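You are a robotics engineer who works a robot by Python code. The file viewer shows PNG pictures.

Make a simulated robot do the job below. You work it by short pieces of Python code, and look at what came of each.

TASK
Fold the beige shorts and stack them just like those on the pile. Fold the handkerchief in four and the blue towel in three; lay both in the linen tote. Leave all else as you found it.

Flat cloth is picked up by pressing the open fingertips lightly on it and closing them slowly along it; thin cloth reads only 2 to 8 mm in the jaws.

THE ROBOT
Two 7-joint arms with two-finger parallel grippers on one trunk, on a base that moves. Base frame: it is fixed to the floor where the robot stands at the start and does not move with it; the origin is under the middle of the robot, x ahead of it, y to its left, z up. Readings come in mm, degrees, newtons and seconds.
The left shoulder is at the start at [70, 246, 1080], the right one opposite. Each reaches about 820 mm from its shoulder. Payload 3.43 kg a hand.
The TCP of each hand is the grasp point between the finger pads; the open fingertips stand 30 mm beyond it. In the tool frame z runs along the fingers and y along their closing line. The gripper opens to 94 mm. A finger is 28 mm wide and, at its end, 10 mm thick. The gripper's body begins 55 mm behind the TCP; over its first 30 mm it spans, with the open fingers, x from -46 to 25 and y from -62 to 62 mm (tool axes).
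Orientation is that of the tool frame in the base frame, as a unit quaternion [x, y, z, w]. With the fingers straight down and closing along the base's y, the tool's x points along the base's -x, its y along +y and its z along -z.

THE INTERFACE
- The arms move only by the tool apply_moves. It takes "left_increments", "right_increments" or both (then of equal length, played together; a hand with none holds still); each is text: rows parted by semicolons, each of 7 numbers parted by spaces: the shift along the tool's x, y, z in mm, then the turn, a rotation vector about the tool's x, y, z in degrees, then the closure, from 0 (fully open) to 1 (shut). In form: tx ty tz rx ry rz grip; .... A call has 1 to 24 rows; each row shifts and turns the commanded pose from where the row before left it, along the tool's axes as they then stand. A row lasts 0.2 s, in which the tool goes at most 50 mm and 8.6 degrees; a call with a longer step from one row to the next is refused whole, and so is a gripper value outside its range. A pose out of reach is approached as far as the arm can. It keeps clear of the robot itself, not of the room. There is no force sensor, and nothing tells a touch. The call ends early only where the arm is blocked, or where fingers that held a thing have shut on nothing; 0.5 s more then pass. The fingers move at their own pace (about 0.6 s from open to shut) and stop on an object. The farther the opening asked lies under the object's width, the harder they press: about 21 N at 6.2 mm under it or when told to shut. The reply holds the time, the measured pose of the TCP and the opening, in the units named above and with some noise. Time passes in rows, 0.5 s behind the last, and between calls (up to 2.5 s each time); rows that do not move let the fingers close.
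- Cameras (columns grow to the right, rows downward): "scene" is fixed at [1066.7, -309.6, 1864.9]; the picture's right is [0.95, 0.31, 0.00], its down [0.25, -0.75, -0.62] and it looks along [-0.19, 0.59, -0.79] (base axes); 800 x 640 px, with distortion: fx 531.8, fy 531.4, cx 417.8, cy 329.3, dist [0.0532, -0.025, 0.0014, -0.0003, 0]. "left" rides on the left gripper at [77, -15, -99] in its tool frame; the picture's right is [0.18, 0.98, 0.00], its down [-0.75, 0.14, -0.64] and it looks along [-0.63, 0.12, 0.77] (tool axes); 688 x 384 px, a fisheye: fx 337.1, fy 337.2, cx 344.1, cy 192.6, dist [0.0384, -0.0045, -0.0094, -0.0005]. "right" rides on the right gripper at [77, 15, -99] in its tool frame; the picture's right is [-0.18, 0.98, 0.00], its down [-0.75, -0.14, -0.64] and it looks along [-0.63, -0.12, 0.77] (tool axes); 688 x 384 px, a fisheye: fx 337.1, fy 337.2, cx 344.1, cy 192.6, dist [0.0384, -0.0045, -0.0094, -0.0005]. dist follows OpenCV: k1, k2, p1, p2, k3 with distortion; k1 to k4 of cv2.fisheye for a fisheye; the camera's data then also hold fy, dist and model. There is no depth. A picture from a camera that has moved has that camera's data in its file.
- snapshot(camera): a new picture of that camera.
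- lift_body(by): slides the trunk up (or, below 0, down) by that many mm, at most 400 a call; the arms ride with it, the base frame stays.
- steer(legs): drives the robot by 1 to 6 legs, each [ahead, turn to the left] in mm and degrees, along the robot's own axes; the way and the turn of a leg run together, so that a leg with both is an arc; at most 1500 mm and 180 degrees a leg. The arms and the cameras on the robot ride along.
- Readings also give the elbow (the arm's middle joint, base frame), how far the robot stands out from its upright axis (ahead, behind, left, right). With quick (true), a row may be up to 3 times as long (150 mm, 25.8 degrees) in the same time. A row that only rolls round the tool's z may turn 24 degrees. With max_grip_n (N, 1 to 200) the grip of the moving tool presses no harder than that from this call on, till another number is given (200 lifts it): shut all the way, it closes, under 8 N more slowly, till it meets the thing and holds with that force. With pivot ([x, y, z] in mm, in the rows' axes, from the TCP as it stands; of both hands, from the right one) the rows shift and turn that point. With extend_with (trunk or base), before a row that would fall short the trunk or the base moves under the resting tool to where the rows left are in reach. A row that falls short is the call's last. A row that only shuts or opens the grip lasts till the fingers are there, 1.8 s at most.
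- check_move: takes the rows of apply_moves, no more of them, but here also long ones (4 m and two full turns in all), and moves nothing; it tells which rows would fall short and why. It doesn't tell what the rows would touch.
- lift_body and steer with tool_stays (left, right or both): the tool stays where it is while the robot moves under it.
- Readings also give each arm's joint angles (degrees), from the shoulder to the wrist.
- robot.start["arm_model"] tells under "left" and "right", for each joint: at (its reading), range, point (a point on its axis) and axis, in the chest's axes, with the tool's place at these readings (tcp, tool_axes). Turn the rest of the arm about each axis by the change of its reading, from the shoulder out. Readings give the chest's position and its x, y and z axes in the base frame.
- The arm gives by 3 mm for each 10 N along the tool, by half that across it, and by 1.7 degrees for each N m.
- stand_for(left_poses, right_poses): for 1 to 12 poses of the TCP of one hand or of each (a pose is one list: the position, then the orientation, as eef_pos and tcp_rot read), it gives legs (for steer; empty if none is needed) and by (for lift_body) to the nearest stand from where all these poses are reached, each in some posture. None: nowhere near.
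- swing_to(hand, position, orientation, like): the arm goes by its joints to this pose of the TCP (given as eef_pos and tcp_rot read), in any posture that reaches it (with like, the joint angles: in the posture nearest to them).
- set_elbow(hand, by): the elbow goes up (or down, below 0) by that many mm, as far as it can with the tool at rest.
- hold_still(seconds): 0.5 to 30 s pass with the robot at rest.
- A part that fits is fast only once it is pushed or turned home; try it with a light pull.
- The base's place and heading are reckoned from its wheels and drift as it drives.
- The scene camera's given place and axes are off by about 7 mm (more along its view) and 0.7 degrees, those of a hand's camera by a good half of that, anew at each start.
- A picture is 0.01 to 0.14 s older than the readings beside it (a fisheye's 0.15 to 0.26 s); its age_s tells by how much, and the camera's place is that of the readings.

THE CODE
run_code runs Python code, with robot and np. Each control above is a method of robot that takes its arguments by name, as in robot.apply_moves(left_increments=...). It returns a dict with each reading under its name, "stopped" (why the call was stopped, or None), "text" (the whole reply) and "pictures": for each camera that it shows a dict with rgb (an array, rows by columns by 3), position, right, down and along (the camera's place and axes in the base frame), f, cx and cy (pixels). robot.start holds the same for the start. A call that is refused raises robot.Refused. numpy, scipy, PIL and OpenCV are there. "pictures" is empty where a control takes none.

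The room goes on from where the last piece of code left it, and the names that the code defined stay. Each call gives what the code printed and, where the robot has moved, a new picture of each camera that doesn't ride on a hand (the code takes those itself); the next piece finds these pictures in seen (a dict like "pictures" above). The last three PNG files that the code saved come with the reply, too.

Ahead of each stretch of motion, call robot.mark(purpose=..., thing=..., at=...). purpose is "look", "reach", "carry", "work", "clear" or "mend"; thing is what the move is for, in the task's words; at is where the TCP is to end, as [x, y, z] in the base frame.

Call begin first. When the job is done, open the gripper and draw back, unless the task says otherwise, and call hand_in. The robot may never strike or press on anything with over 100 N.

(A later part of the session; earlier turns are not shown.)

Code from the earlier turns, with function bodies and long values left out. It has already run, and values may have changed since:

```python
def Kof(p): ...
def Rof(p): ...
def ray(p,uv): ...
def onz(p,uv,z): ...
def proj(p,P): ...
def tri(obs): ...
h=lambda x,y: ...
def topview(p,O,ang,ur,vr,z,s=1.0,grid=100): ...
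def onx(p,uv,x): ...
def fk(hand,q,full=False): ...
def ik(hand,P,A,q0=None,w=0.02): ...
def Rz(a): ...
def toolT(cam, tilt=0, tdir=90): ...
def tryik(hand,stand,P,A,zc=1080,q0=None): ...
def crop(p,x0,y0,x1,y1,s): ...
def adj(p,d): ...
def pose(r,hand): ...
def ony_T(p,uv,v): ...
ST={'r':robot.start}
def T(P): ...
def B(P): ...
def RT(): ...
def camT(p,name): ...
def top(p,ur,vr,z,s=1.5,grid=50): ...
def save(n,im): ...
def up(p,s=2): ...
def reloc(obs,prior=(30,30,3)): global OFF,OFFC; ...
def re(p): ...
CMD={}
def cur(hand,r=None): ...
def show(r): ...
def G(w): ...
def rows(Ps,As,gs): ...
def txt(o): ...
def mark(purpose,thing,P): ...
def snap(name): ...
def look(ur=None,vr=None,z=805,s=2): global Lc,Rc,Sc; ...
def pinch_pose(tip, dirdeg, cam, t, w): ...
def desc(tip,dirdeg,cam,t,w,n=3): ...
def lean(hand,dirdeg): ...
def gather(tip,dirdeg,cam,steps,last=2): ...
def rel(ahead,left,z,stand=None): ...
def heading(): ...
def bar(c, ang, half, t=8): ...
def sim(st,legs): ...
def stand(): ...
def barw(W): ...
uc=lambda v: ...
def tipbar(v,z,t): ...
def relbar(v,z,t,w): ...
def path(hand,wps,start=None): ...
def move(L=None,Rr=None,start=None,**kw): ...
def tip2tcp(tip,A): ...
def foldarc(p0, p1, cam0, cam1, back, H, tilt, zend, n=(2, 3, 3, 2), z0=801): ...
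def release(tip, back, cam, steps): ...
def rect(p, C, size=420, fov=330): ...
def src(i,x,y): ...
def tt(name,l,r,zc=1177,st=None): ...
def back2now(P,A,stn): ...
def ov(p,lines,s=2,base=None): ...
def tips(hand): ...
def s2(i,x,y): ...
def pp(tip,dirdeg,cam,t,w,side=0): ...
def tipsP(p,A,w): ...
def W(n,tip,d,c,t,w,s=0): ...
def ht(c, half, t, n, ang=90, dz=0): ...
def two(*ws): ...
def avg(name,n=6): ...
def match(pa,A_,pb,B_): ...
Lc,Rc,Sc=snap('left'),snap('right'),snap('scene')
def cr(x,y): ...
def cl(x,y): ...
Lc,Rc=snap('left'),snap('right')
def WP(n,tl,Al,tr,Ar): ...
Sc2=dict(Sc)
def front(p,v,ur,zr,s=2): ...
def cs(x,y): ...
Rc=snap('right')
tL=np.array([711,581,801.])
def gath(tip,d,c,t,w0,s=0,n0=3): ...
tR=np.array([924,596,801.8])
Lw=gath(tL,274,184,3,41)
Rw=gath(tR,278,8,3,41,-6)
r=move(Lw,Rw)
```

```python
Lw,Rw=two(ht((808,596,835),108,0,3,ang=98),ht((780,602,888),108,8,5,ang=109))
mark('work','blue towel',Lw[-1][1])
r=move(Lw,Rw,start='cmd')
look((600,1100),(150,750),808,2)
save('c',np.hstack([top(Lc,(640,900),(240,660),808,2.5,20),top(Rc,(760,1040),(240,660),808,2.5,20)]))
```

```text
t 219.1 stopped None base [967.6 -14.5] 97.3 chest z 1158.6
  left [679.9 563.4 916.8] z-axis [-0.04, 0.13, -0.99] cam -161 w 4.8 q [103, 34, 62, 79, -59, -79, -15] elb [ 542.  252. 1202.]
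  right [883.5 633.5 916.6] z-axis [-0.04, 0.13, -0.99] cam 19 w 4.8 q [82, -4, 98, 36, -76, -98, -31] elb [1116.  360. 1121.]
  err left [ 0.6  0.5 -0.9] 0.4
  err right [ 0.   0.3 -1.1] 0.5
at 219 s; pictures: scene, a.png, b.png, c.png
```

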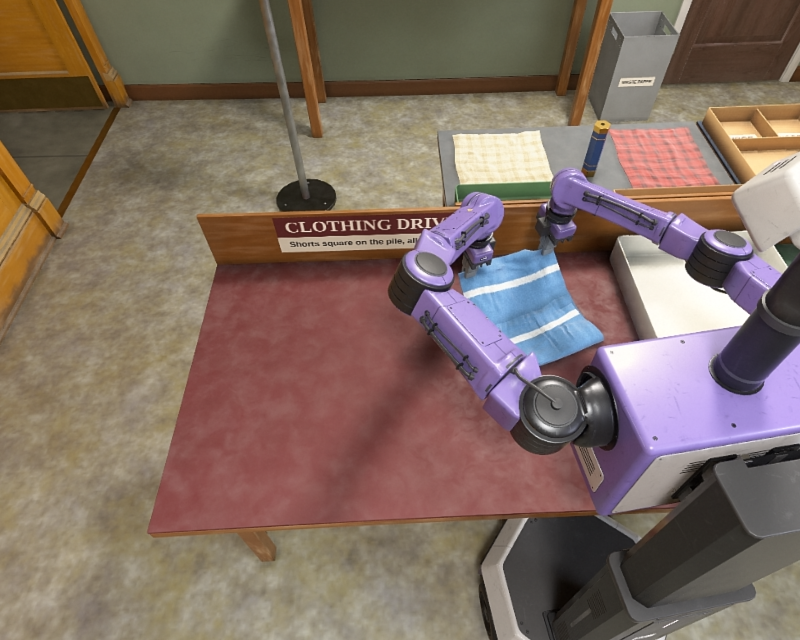

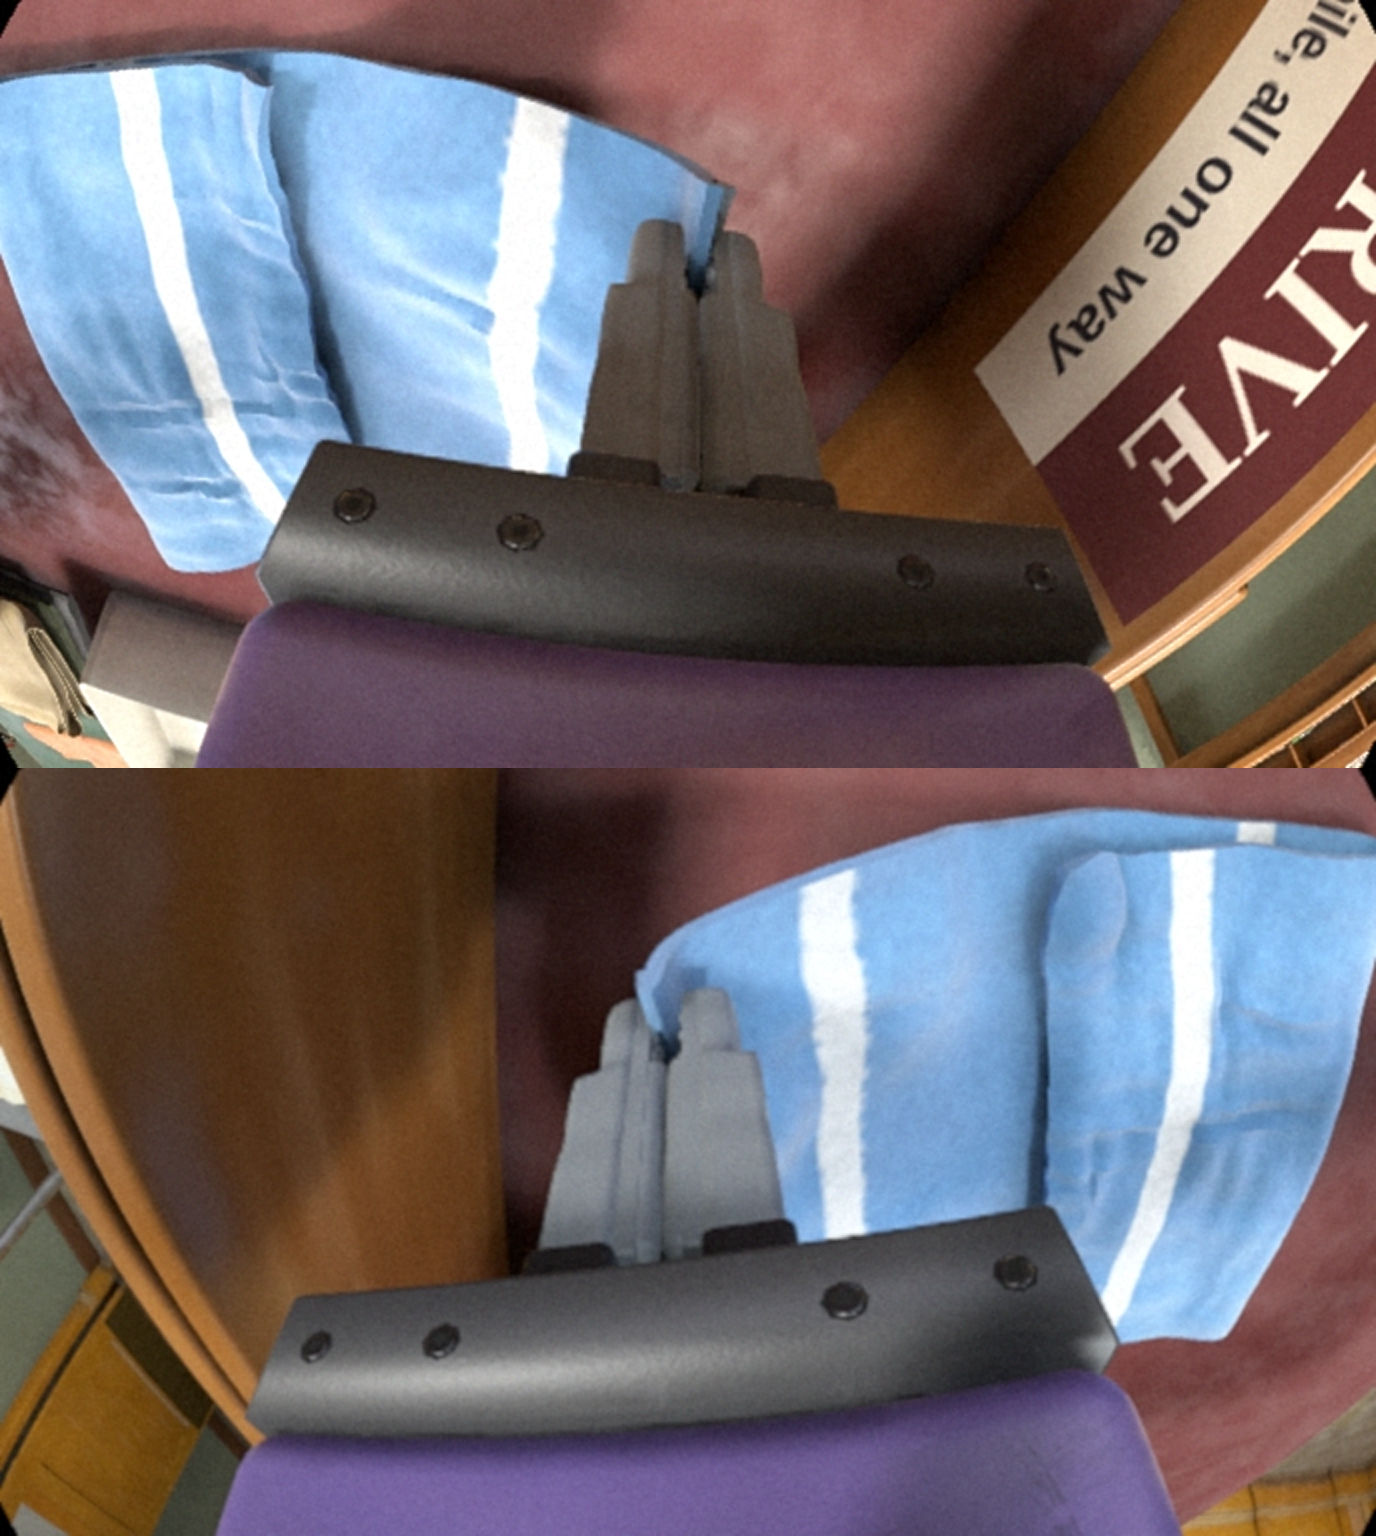

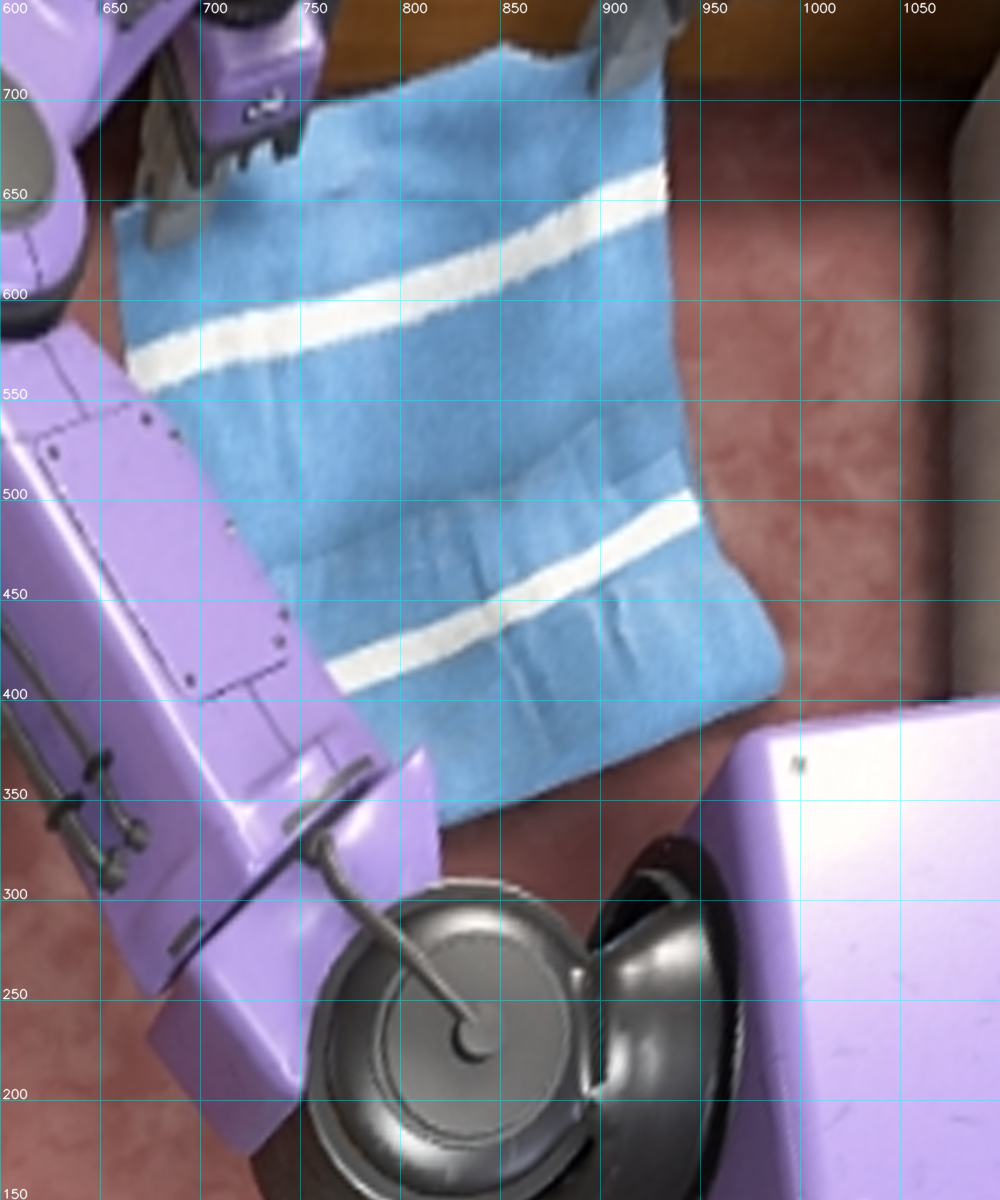

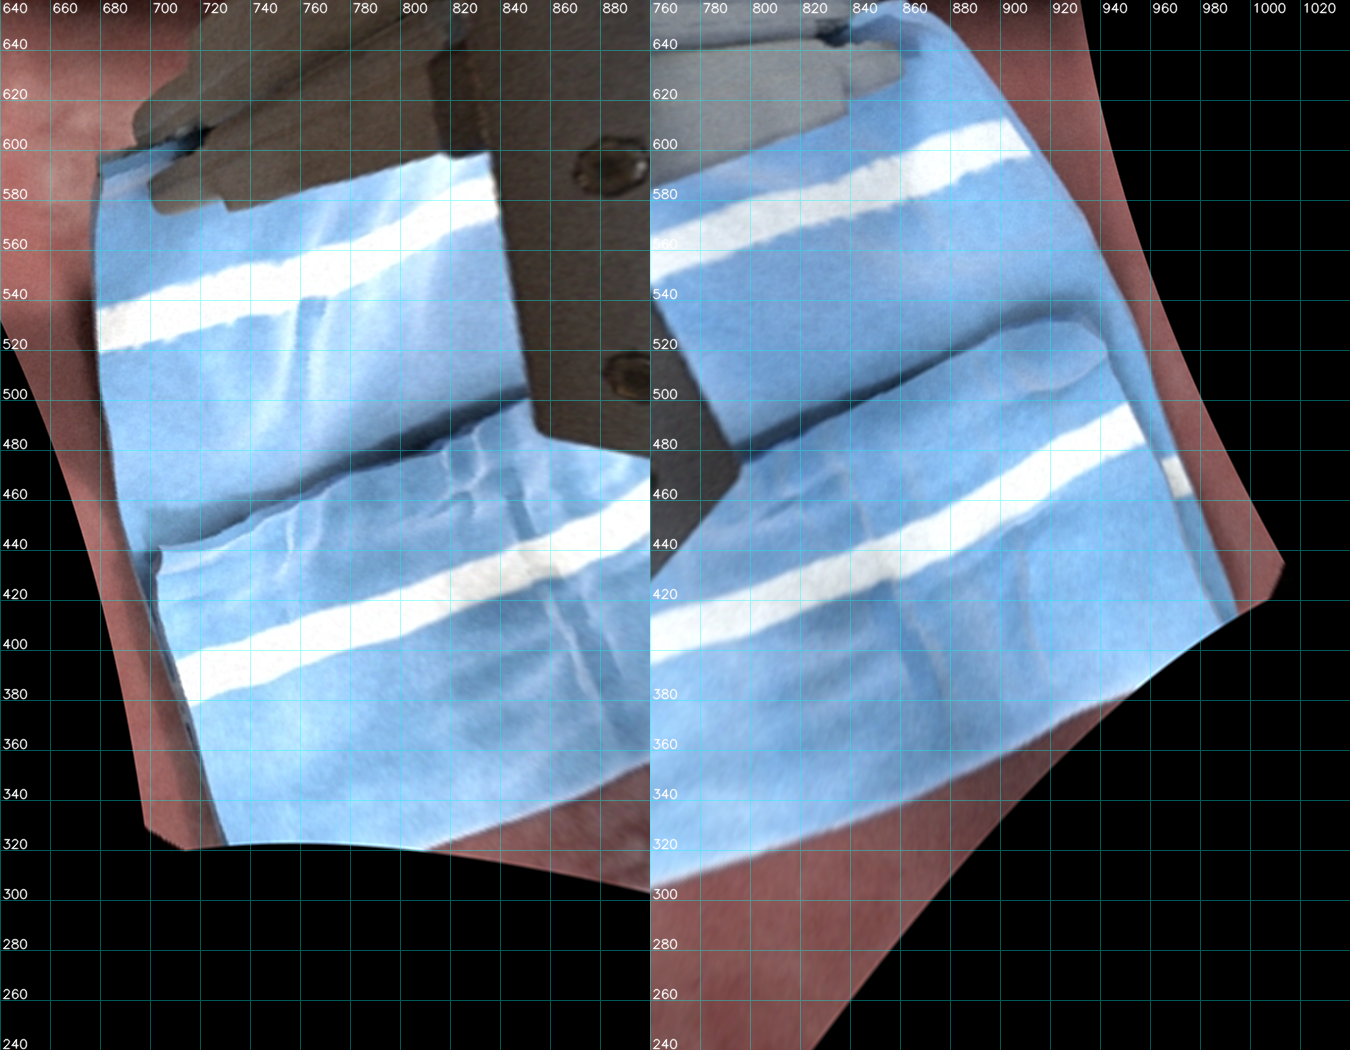

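```python
print(tri([(Lc,h(172,568)),(Sc2 if 0 else {**Sc,'position':np.array(Sc['position'])+[9,-2,0]},proj(Sc,[988,404,808])[0])]))
HC=np.array([863.,353]); AX=110.
def dh(D,H,t,n,half=108): 
    c=HC+D*(Rz(AX)@[1,0,0])[:2]; return ht((c[0],c[1],800+H),half,t,n,ang=AX)
Lw,Rw=two(dh(205,120,8,3),dh(140,130,10,3),dh(80,107,15,3),dh(38,64,20,3),dh(22,25,22,3))
mark('work','blue towel',Lw[-1][1])
r=move(Lw,Rw,start='cmd')
look((600,1100),(150,750),812,2)
save('c',np.hstack([top(Lc,(640,900),(240,600),812,2.5,20),top(Rc,(800,1060),(240,600),812,2.5,20)]))
```

```text
(array([998.9, 404.1, 811. ]), [4.1, 4.1])
t 222.7 stopped None base [967.6 -14.5] 97.3 chest z 1157.7
  left [757.8 325.9 853.2] z-axis [-0.13, 0.35, -0.93] cam -160 w 4.8 q [108, 44, 45, 138, -106, -80, 49] elb [ 501.  213. 1208.]
  right [960.7 399.6 852.8] z-axis [-0.13, 0.35, -0.93] cam 20 w 4.8 q [69, 36, 87, 122, -105, -97, 17] elb [1318.  335. 1065.]
  err left [-0.1 -0.3  0.4] 0.2
  err right [-0.1 -0.5 -0. ] 0.3
at 223 s; pictures: scene, a.png, b.png, c.png
```

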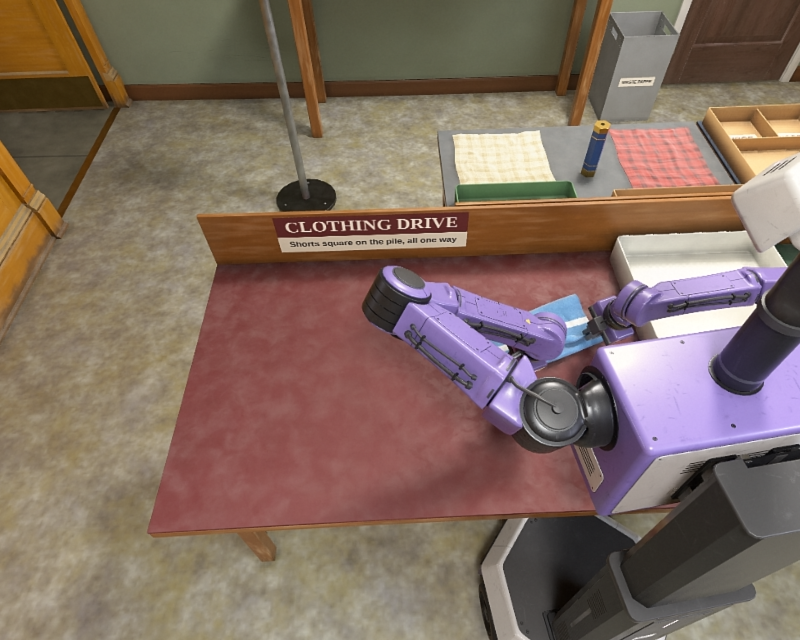

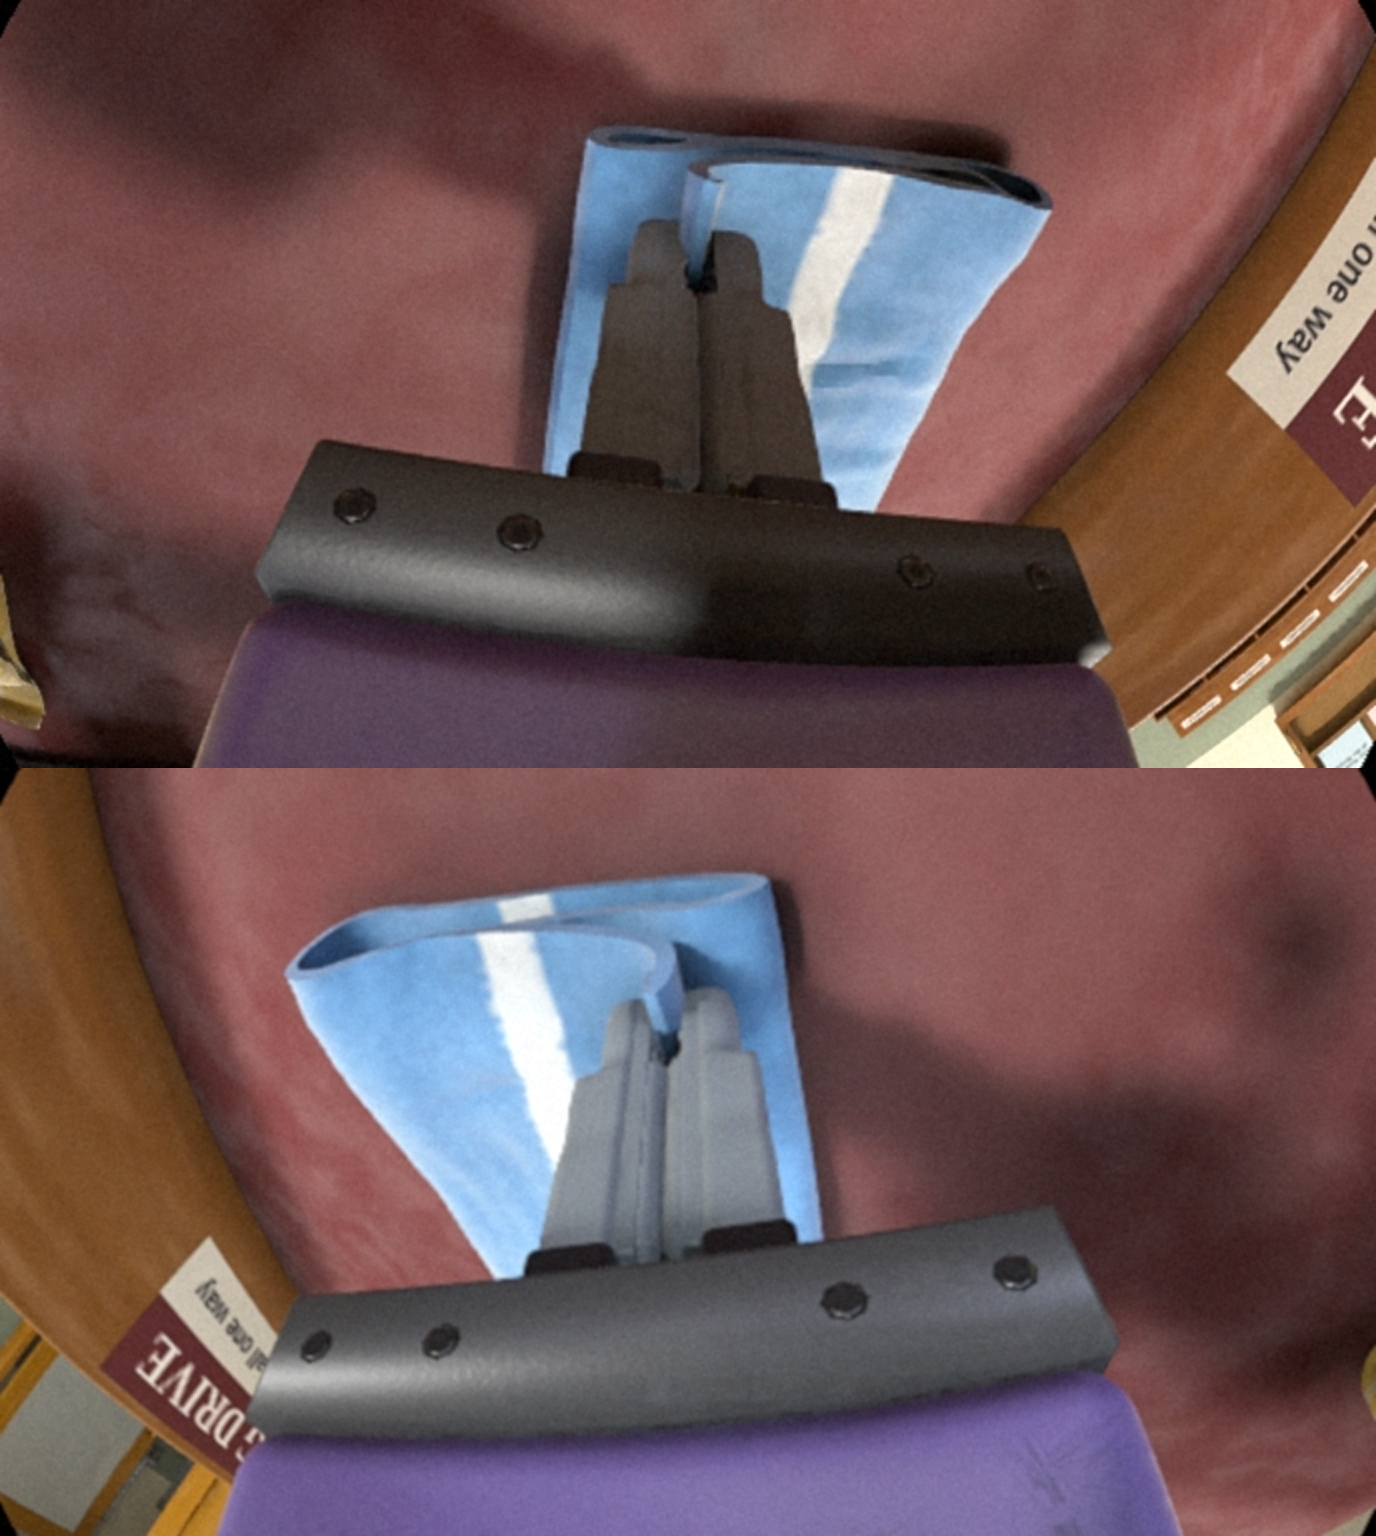

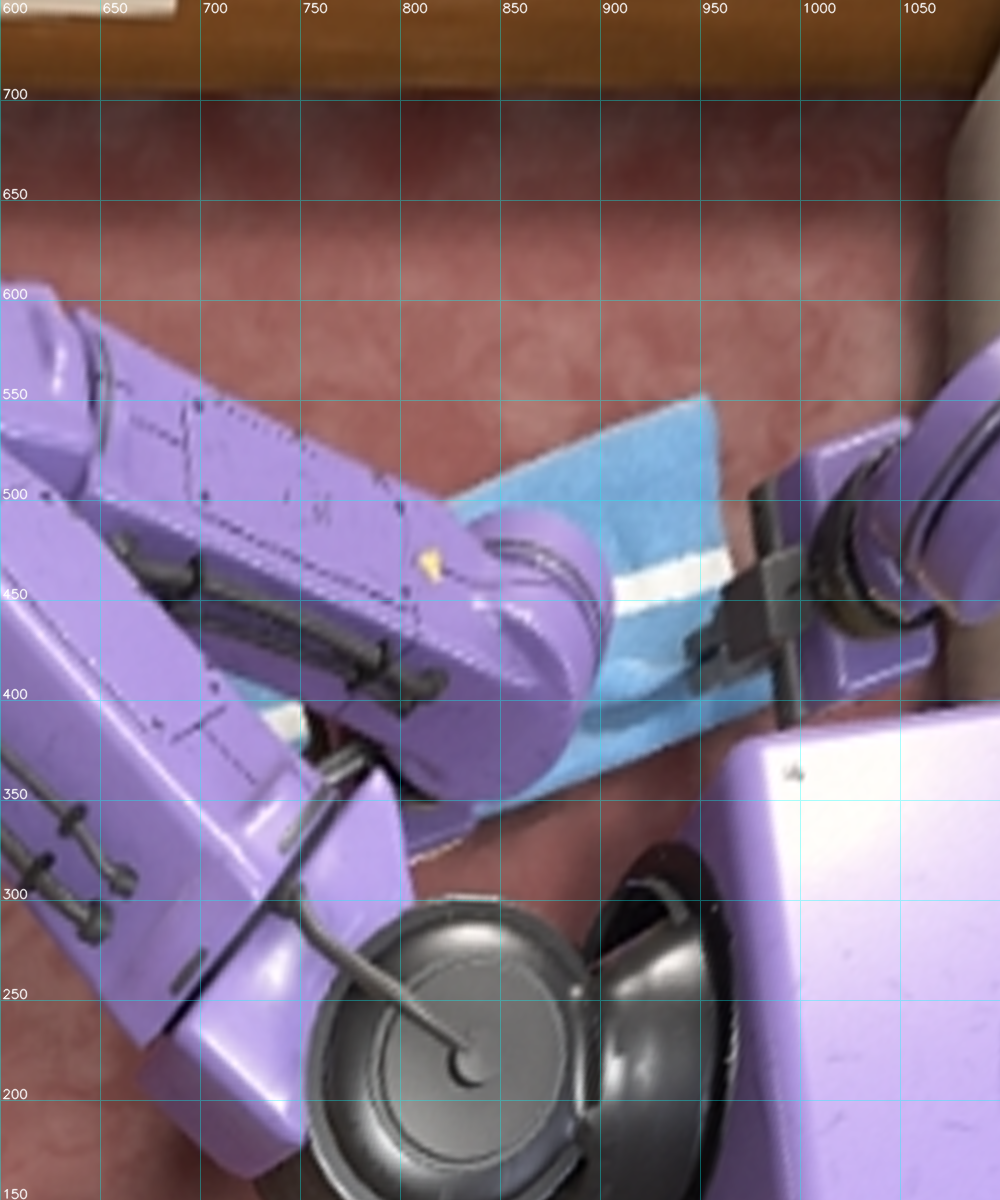

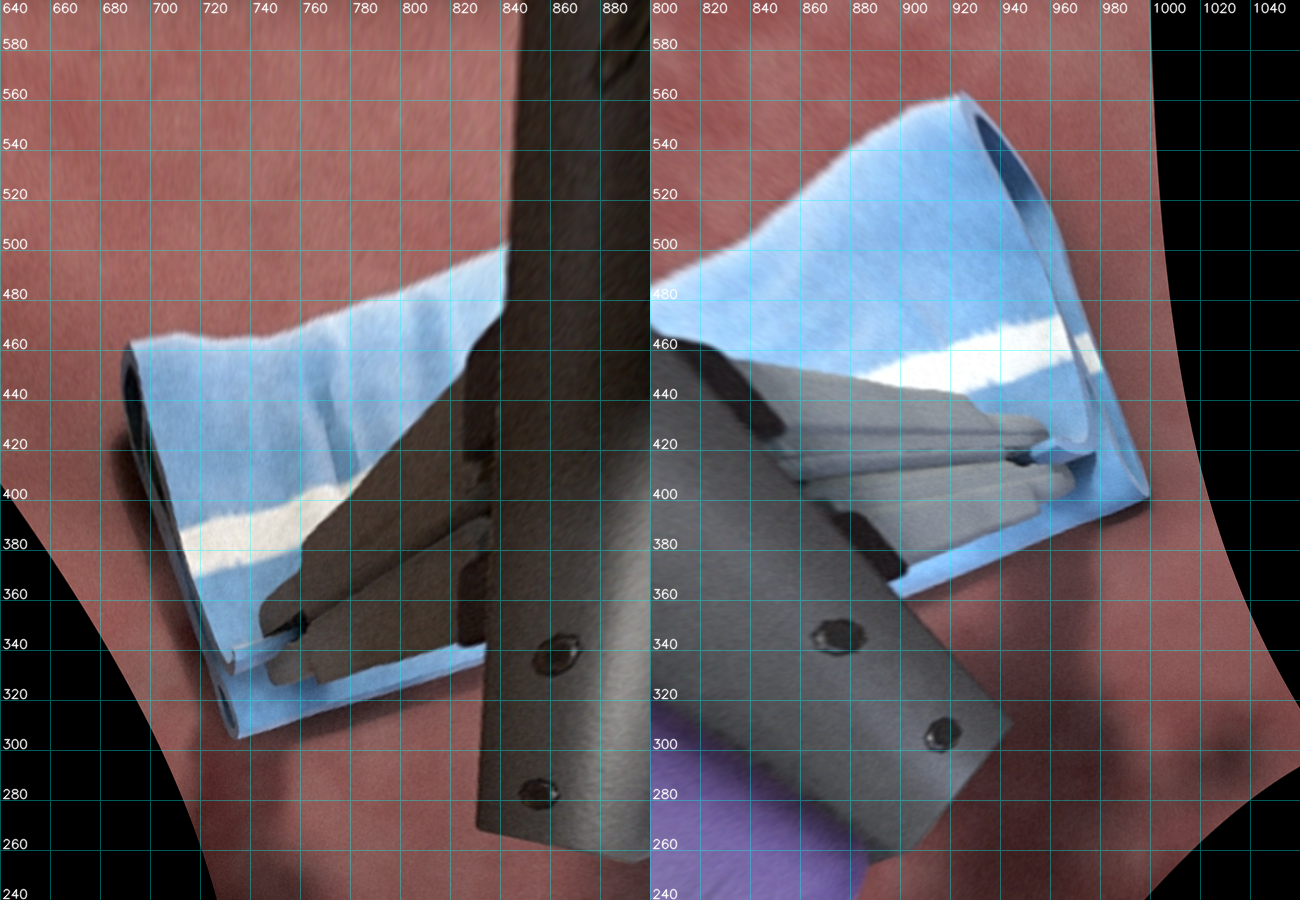

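```python
HC=np.array([866.,352.5]); ax=(Rz(AX)@[1,0,0]); lt=(Rz(AX)@[0,1,0])
def tipD(D,s,z): return np.r_[HC,z]+D*ax+s*lt
def reg(sg,cam):
    return [W(2,tipD(27,108*sg,825),AX,cam,18,22),W(3,tipD(35,98*sg,822),AX,cam,11,54),W(3,tipD(36,98*sg,809),AX,cam,10,54),
            W(2,tipD(36,98*sg,809),AX,cam,13,40),W(2,tipD(36,98*sg,809),AX,cam,17,28),W(2,tipD(36,98*sg,809.5),AX,cam,20,17),W(2,tipD(36,98*sg,810),AX,cam,20,10),(2,None,None,0),(1,None,None,0)]
Lw=reg(1,AX+90); Rw=reg(-1,AX-90)
mark('reach','blue towel',Lw[2][1])
r=move(Lw[:3],Rw[:3],start='cmd')
look()
```

```text
t 225.1 stopped None base [967.6 -14.5] 97.3 chest z 1158.3
  left [771.9 322.5 835.8] z-axis [-0.06, 0.17, -0.98] cam -160 w 53.5 q [105, 43, 48, 132, -94, -73, 37] elb [ 506.  221. 1199.]
  right [956.4 389.9 836. ] z-axis [-0.06, 0.16, -0.98] cam 20 w 53.5 q [70, 32, 86, 115, -92, -98, 13] elb [1300.  343. 1067.]
  err left [-0.6 -0.4  1.9] 0.2
  err right [-0.2 -0.1  2.1] 0.1
at 225 s; pictures: scene, a.png
```

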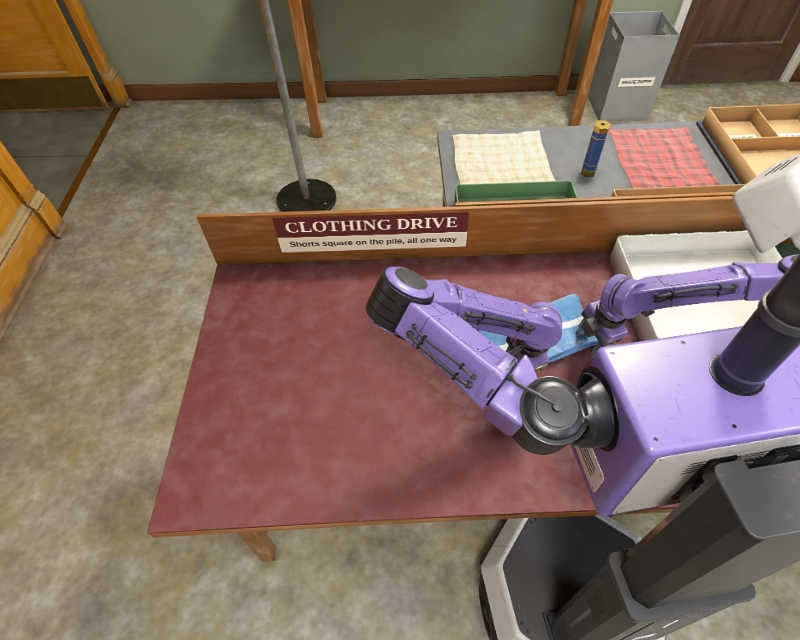

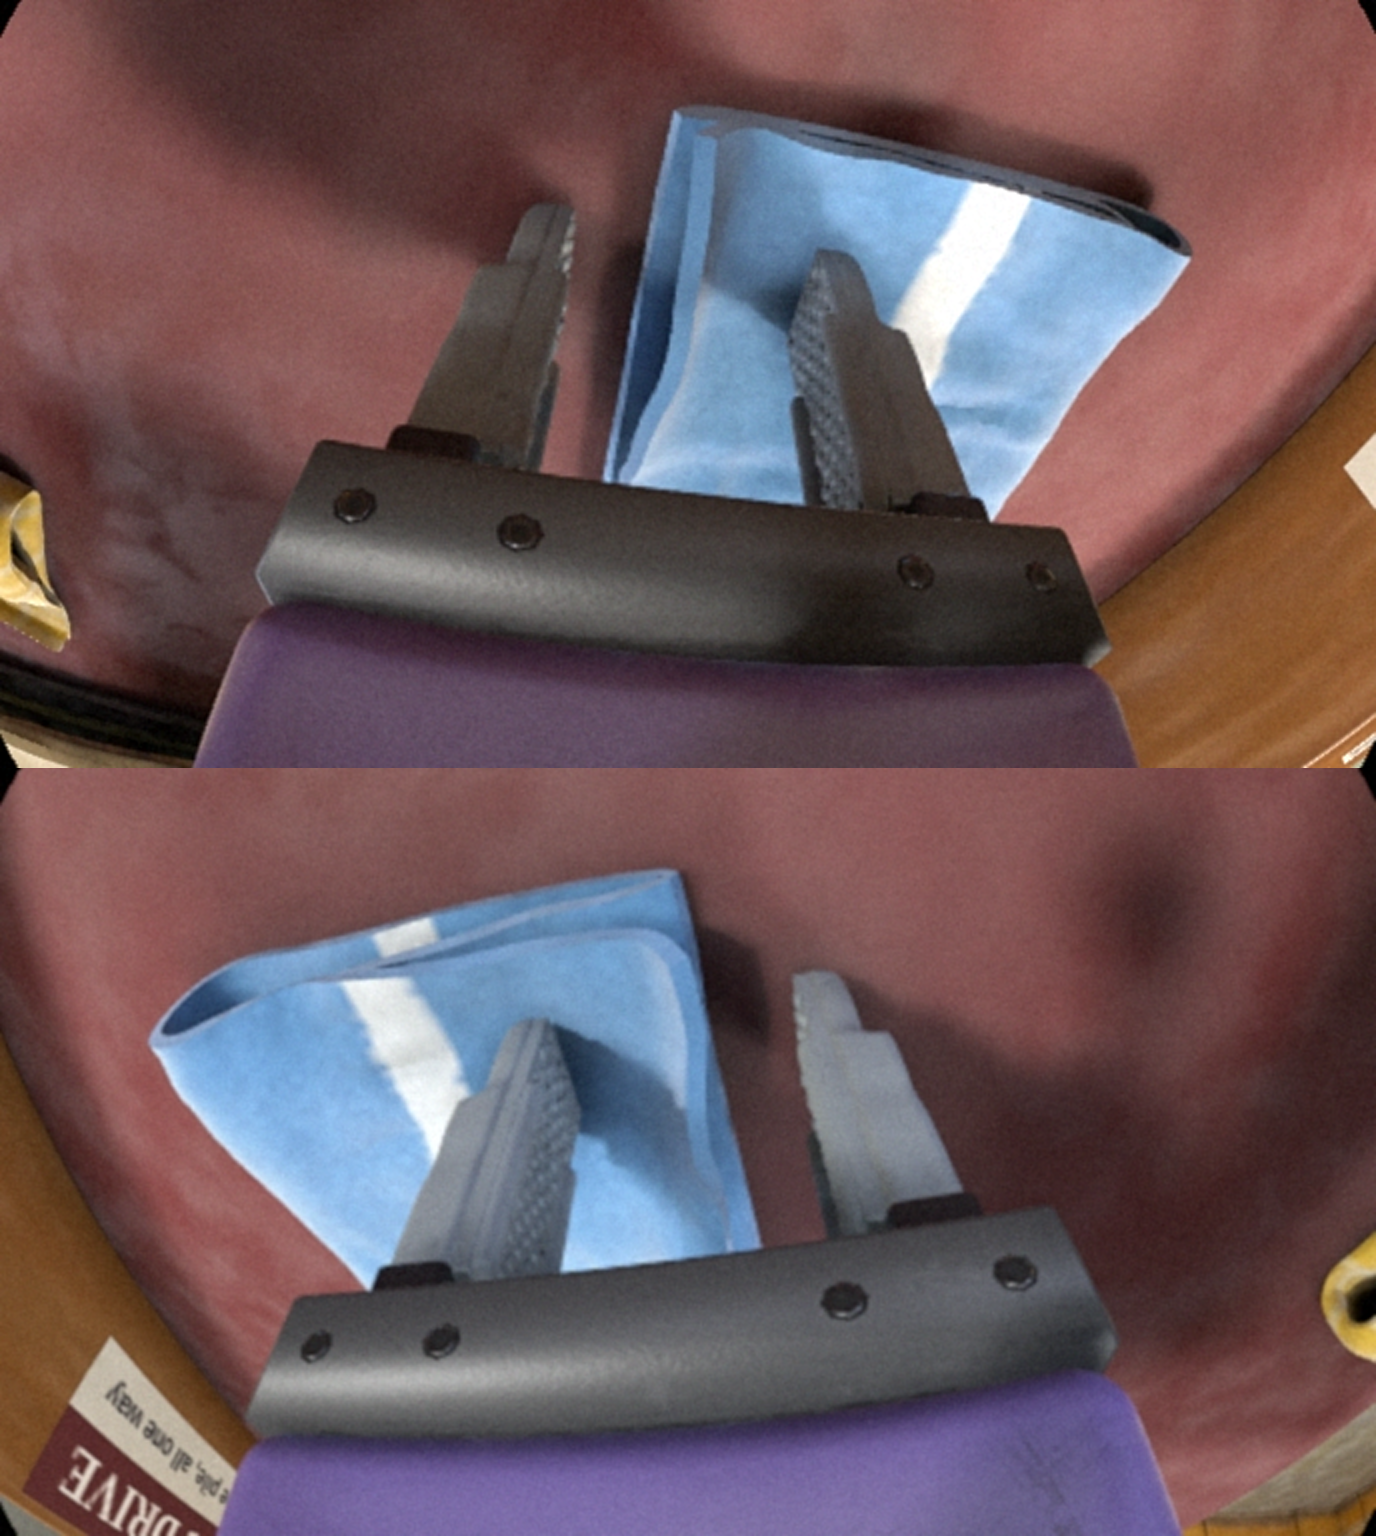

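```python
def reg2(sg,cam):
    t=tipD(36,98*sg,809)
    return [W(2,t,AX,cam,11,41),W(2,t,AX,cam,14,29),W(2,t,AX,cam,16,19),W(2,t+[0,0,1],AX,cam,16,11),(2,None,None,0),(1,None,None,0)]
r=move(reg2(1,AX+90),reg2(-1,AX-90),start='cmd')
look()
```

```text
t 228.0 stopped None base [967.6 -14.5] 97.3 chest z 1157.3
  left [765.8 339.9 839.4] z-axis [-0.1, 0.27, -0.96] cam -160 w 8.4 q [106, 42, 47, 132, -100, -74, 42] elb [ 509.  223. 1202.]
  right [950.1 406.3 839.2] z-axis [-0.09, 0.26, -0.96] cam 20 w 8.9 q [69, 33, 87, 116, -98, -96, 13] elb [1300.  341. 1064.]
  err left [-0.5 -0.2  2.1] 0.5
  err right [-0.3 -0.8  1.9] 0.1
at 228 s; pictures: scene, a.png
```

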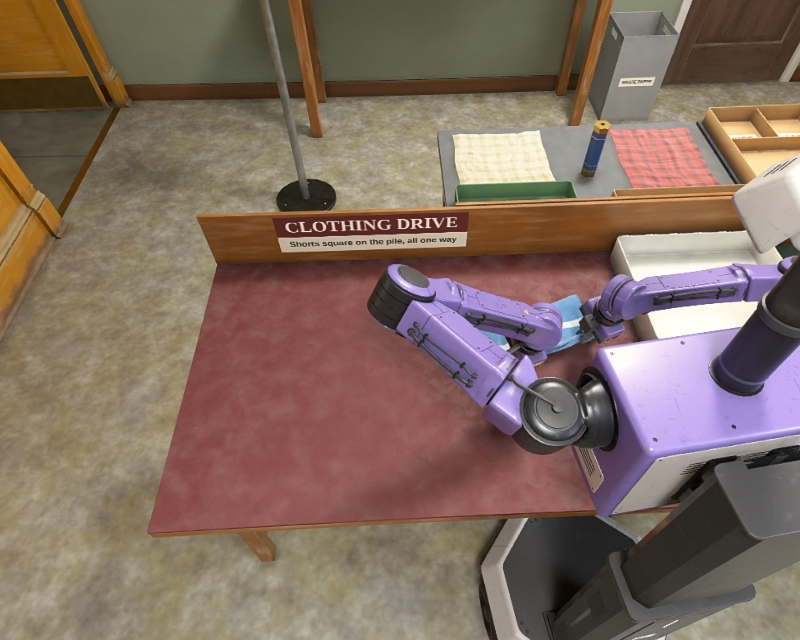

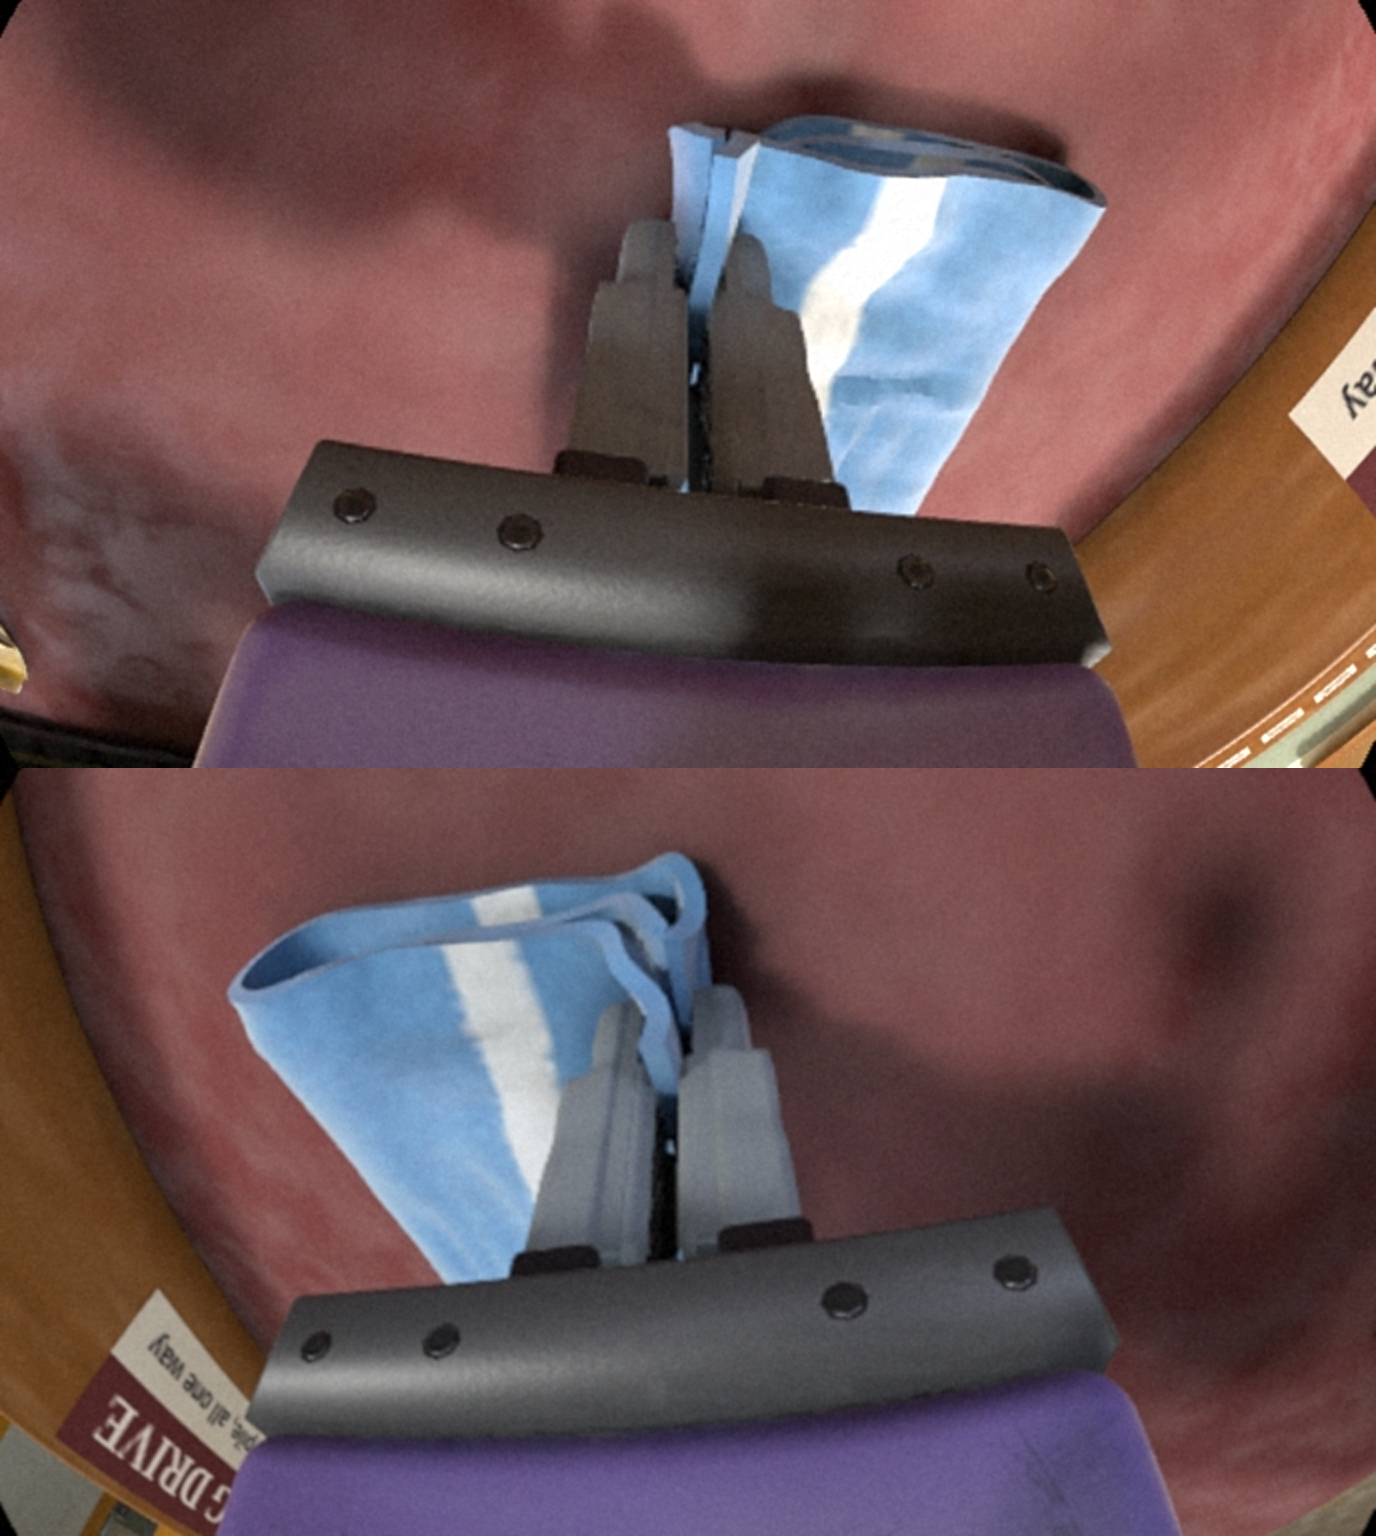

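```python
s0=stand()
for hdg in(76,82):
    QQ={'left':np.array(ST['r']['left_joint angles']),'right':np.array(ST['r']['right_joint angles'])}
    s2=(s0[0],s0[1],hdg); print(hdg)
    for nm,v,z,t in[('over',590,1045,30),('far',655,960,35),('mid',600,880,30),('end',540,820,20),('rel',510,830,8)]:
        tt(nm,((1160,v,z),toolT(180,t,90)),((1356,v,z),toolT(0,t,90)),zc=1158,st=s2)
sim(s0,[[0,76-s0[2]]])
```

```text
76
over       l [110, -1, 74, 65, -66, -94, 18] e0.0 el[843, 371, 1252]  r [84, 44, 111, 82, -80, -94, -40] e0.0 el[1454, 172, 1146]
far        l [100, -5, 68, 52, -80, -80, 10] e0.0 el[867, 375, 1196]  r [77, 35, 109, 68, -94, -74, -51] e0.0 el[1422, 201, 1111]
mid        l [96, -4, 64, 61, -82, -77, 19] e0.0 el[860, 380, 1174]  r [70, 42, 106, 79, -97, -72, -47] e0.0 el[1446, 167, 1085]
end        l [91, -4, 64, 65, -77, -77, 20] e0.0 el[859, 381, 1150]  r [66, 46, 103, 83, -93, -77, -44] e0.0 el[1456, 148, 1074]
rel        l [90, -2, 70, 63, -65, -83, 14] e0.0 el[854, 383, 1147]  r [70, 44, 101, 80, -79, -92, -40] e0.0 el[1451, 160, 1085]
82
over       l [108, -11, 77, 54, -67, -94, 12] e0.0 el[854, 342, 1237]  r [84, 55, 111, 90, -78, -94, -37] e0.0 el[1467, 176, 1148]
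far        l [96, -19, 69, 35, -79, -78, 1] e0.0 el[888, 335, 1176]  r [76, 47, 108, 77, -93, -74, -47] e0.0 el[1442, 205, 1114]
mid        l [93, -15, 65, 49, -80, -76, 11] e0.0 el[870, 346, 1160]  r [69, 54, 105, 86, -96, -70, -43] e0.0 el[1461, 172, 1095]
end        l [88, -14, 65, 54, -76, -77, 13] e0.0 el[866, 348, 1138]  r [65, 57, 102, 90, -92, -74, -41] e0.0 el[1470, 155, 1087]
rel        l [87, -13, 71, 51, -64, -85, 8] e0.0 el[863, 349, 1135]  r [69, 55, 100, 88, -78, -90, -39] e0.0 el[1466, 166, 1096]
end [967.6 -14.5  76. ] column max v -46 nearest leg 481
at 228 s; pictures: none, as the robot has not moved
```

```python
s2=(s0[0],s0[1],77.); c,_=back2now((1256,520,1052),np.eye(3),s2); an=90+s0[2]-77; print(c,an)
Lw,Rw=two(dh(55,70,16,3,98),dh(105,165,14,4,98),ht(c,98,12,7,ang=an))
mark('carry','blue towel',(1158,540,850))
r=move(Lw,Rw,start='cmd')
look()
```

```text
[1052.9  586.8 1052. ] 110.27344142997049
t 231.7 stopped None base [967.6 -14.5] 97.3 chest z 1159.7
  left [ 963.8  546.1 1080.9] z-axis [-0.07, 0.2, -0.98] cam -160 w 7.7 q [117, -4, 70, 62, -38, -98, 14] elb [ 727.  285. 1280.]
  right [1146.1  615.  1081.9] z-axis [-0.07, 0.19, -0.98] cam 20 w 7.9 q [89, 46, 109, 83, -57, -120, -26] elb [1360.  330. 1166.]
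  err left [ 0.6 -0.9 -0.4] 0.5
  err right [-0.9  0.   0.6] 0.4
at 232 s; pictures: scene, a.png
```

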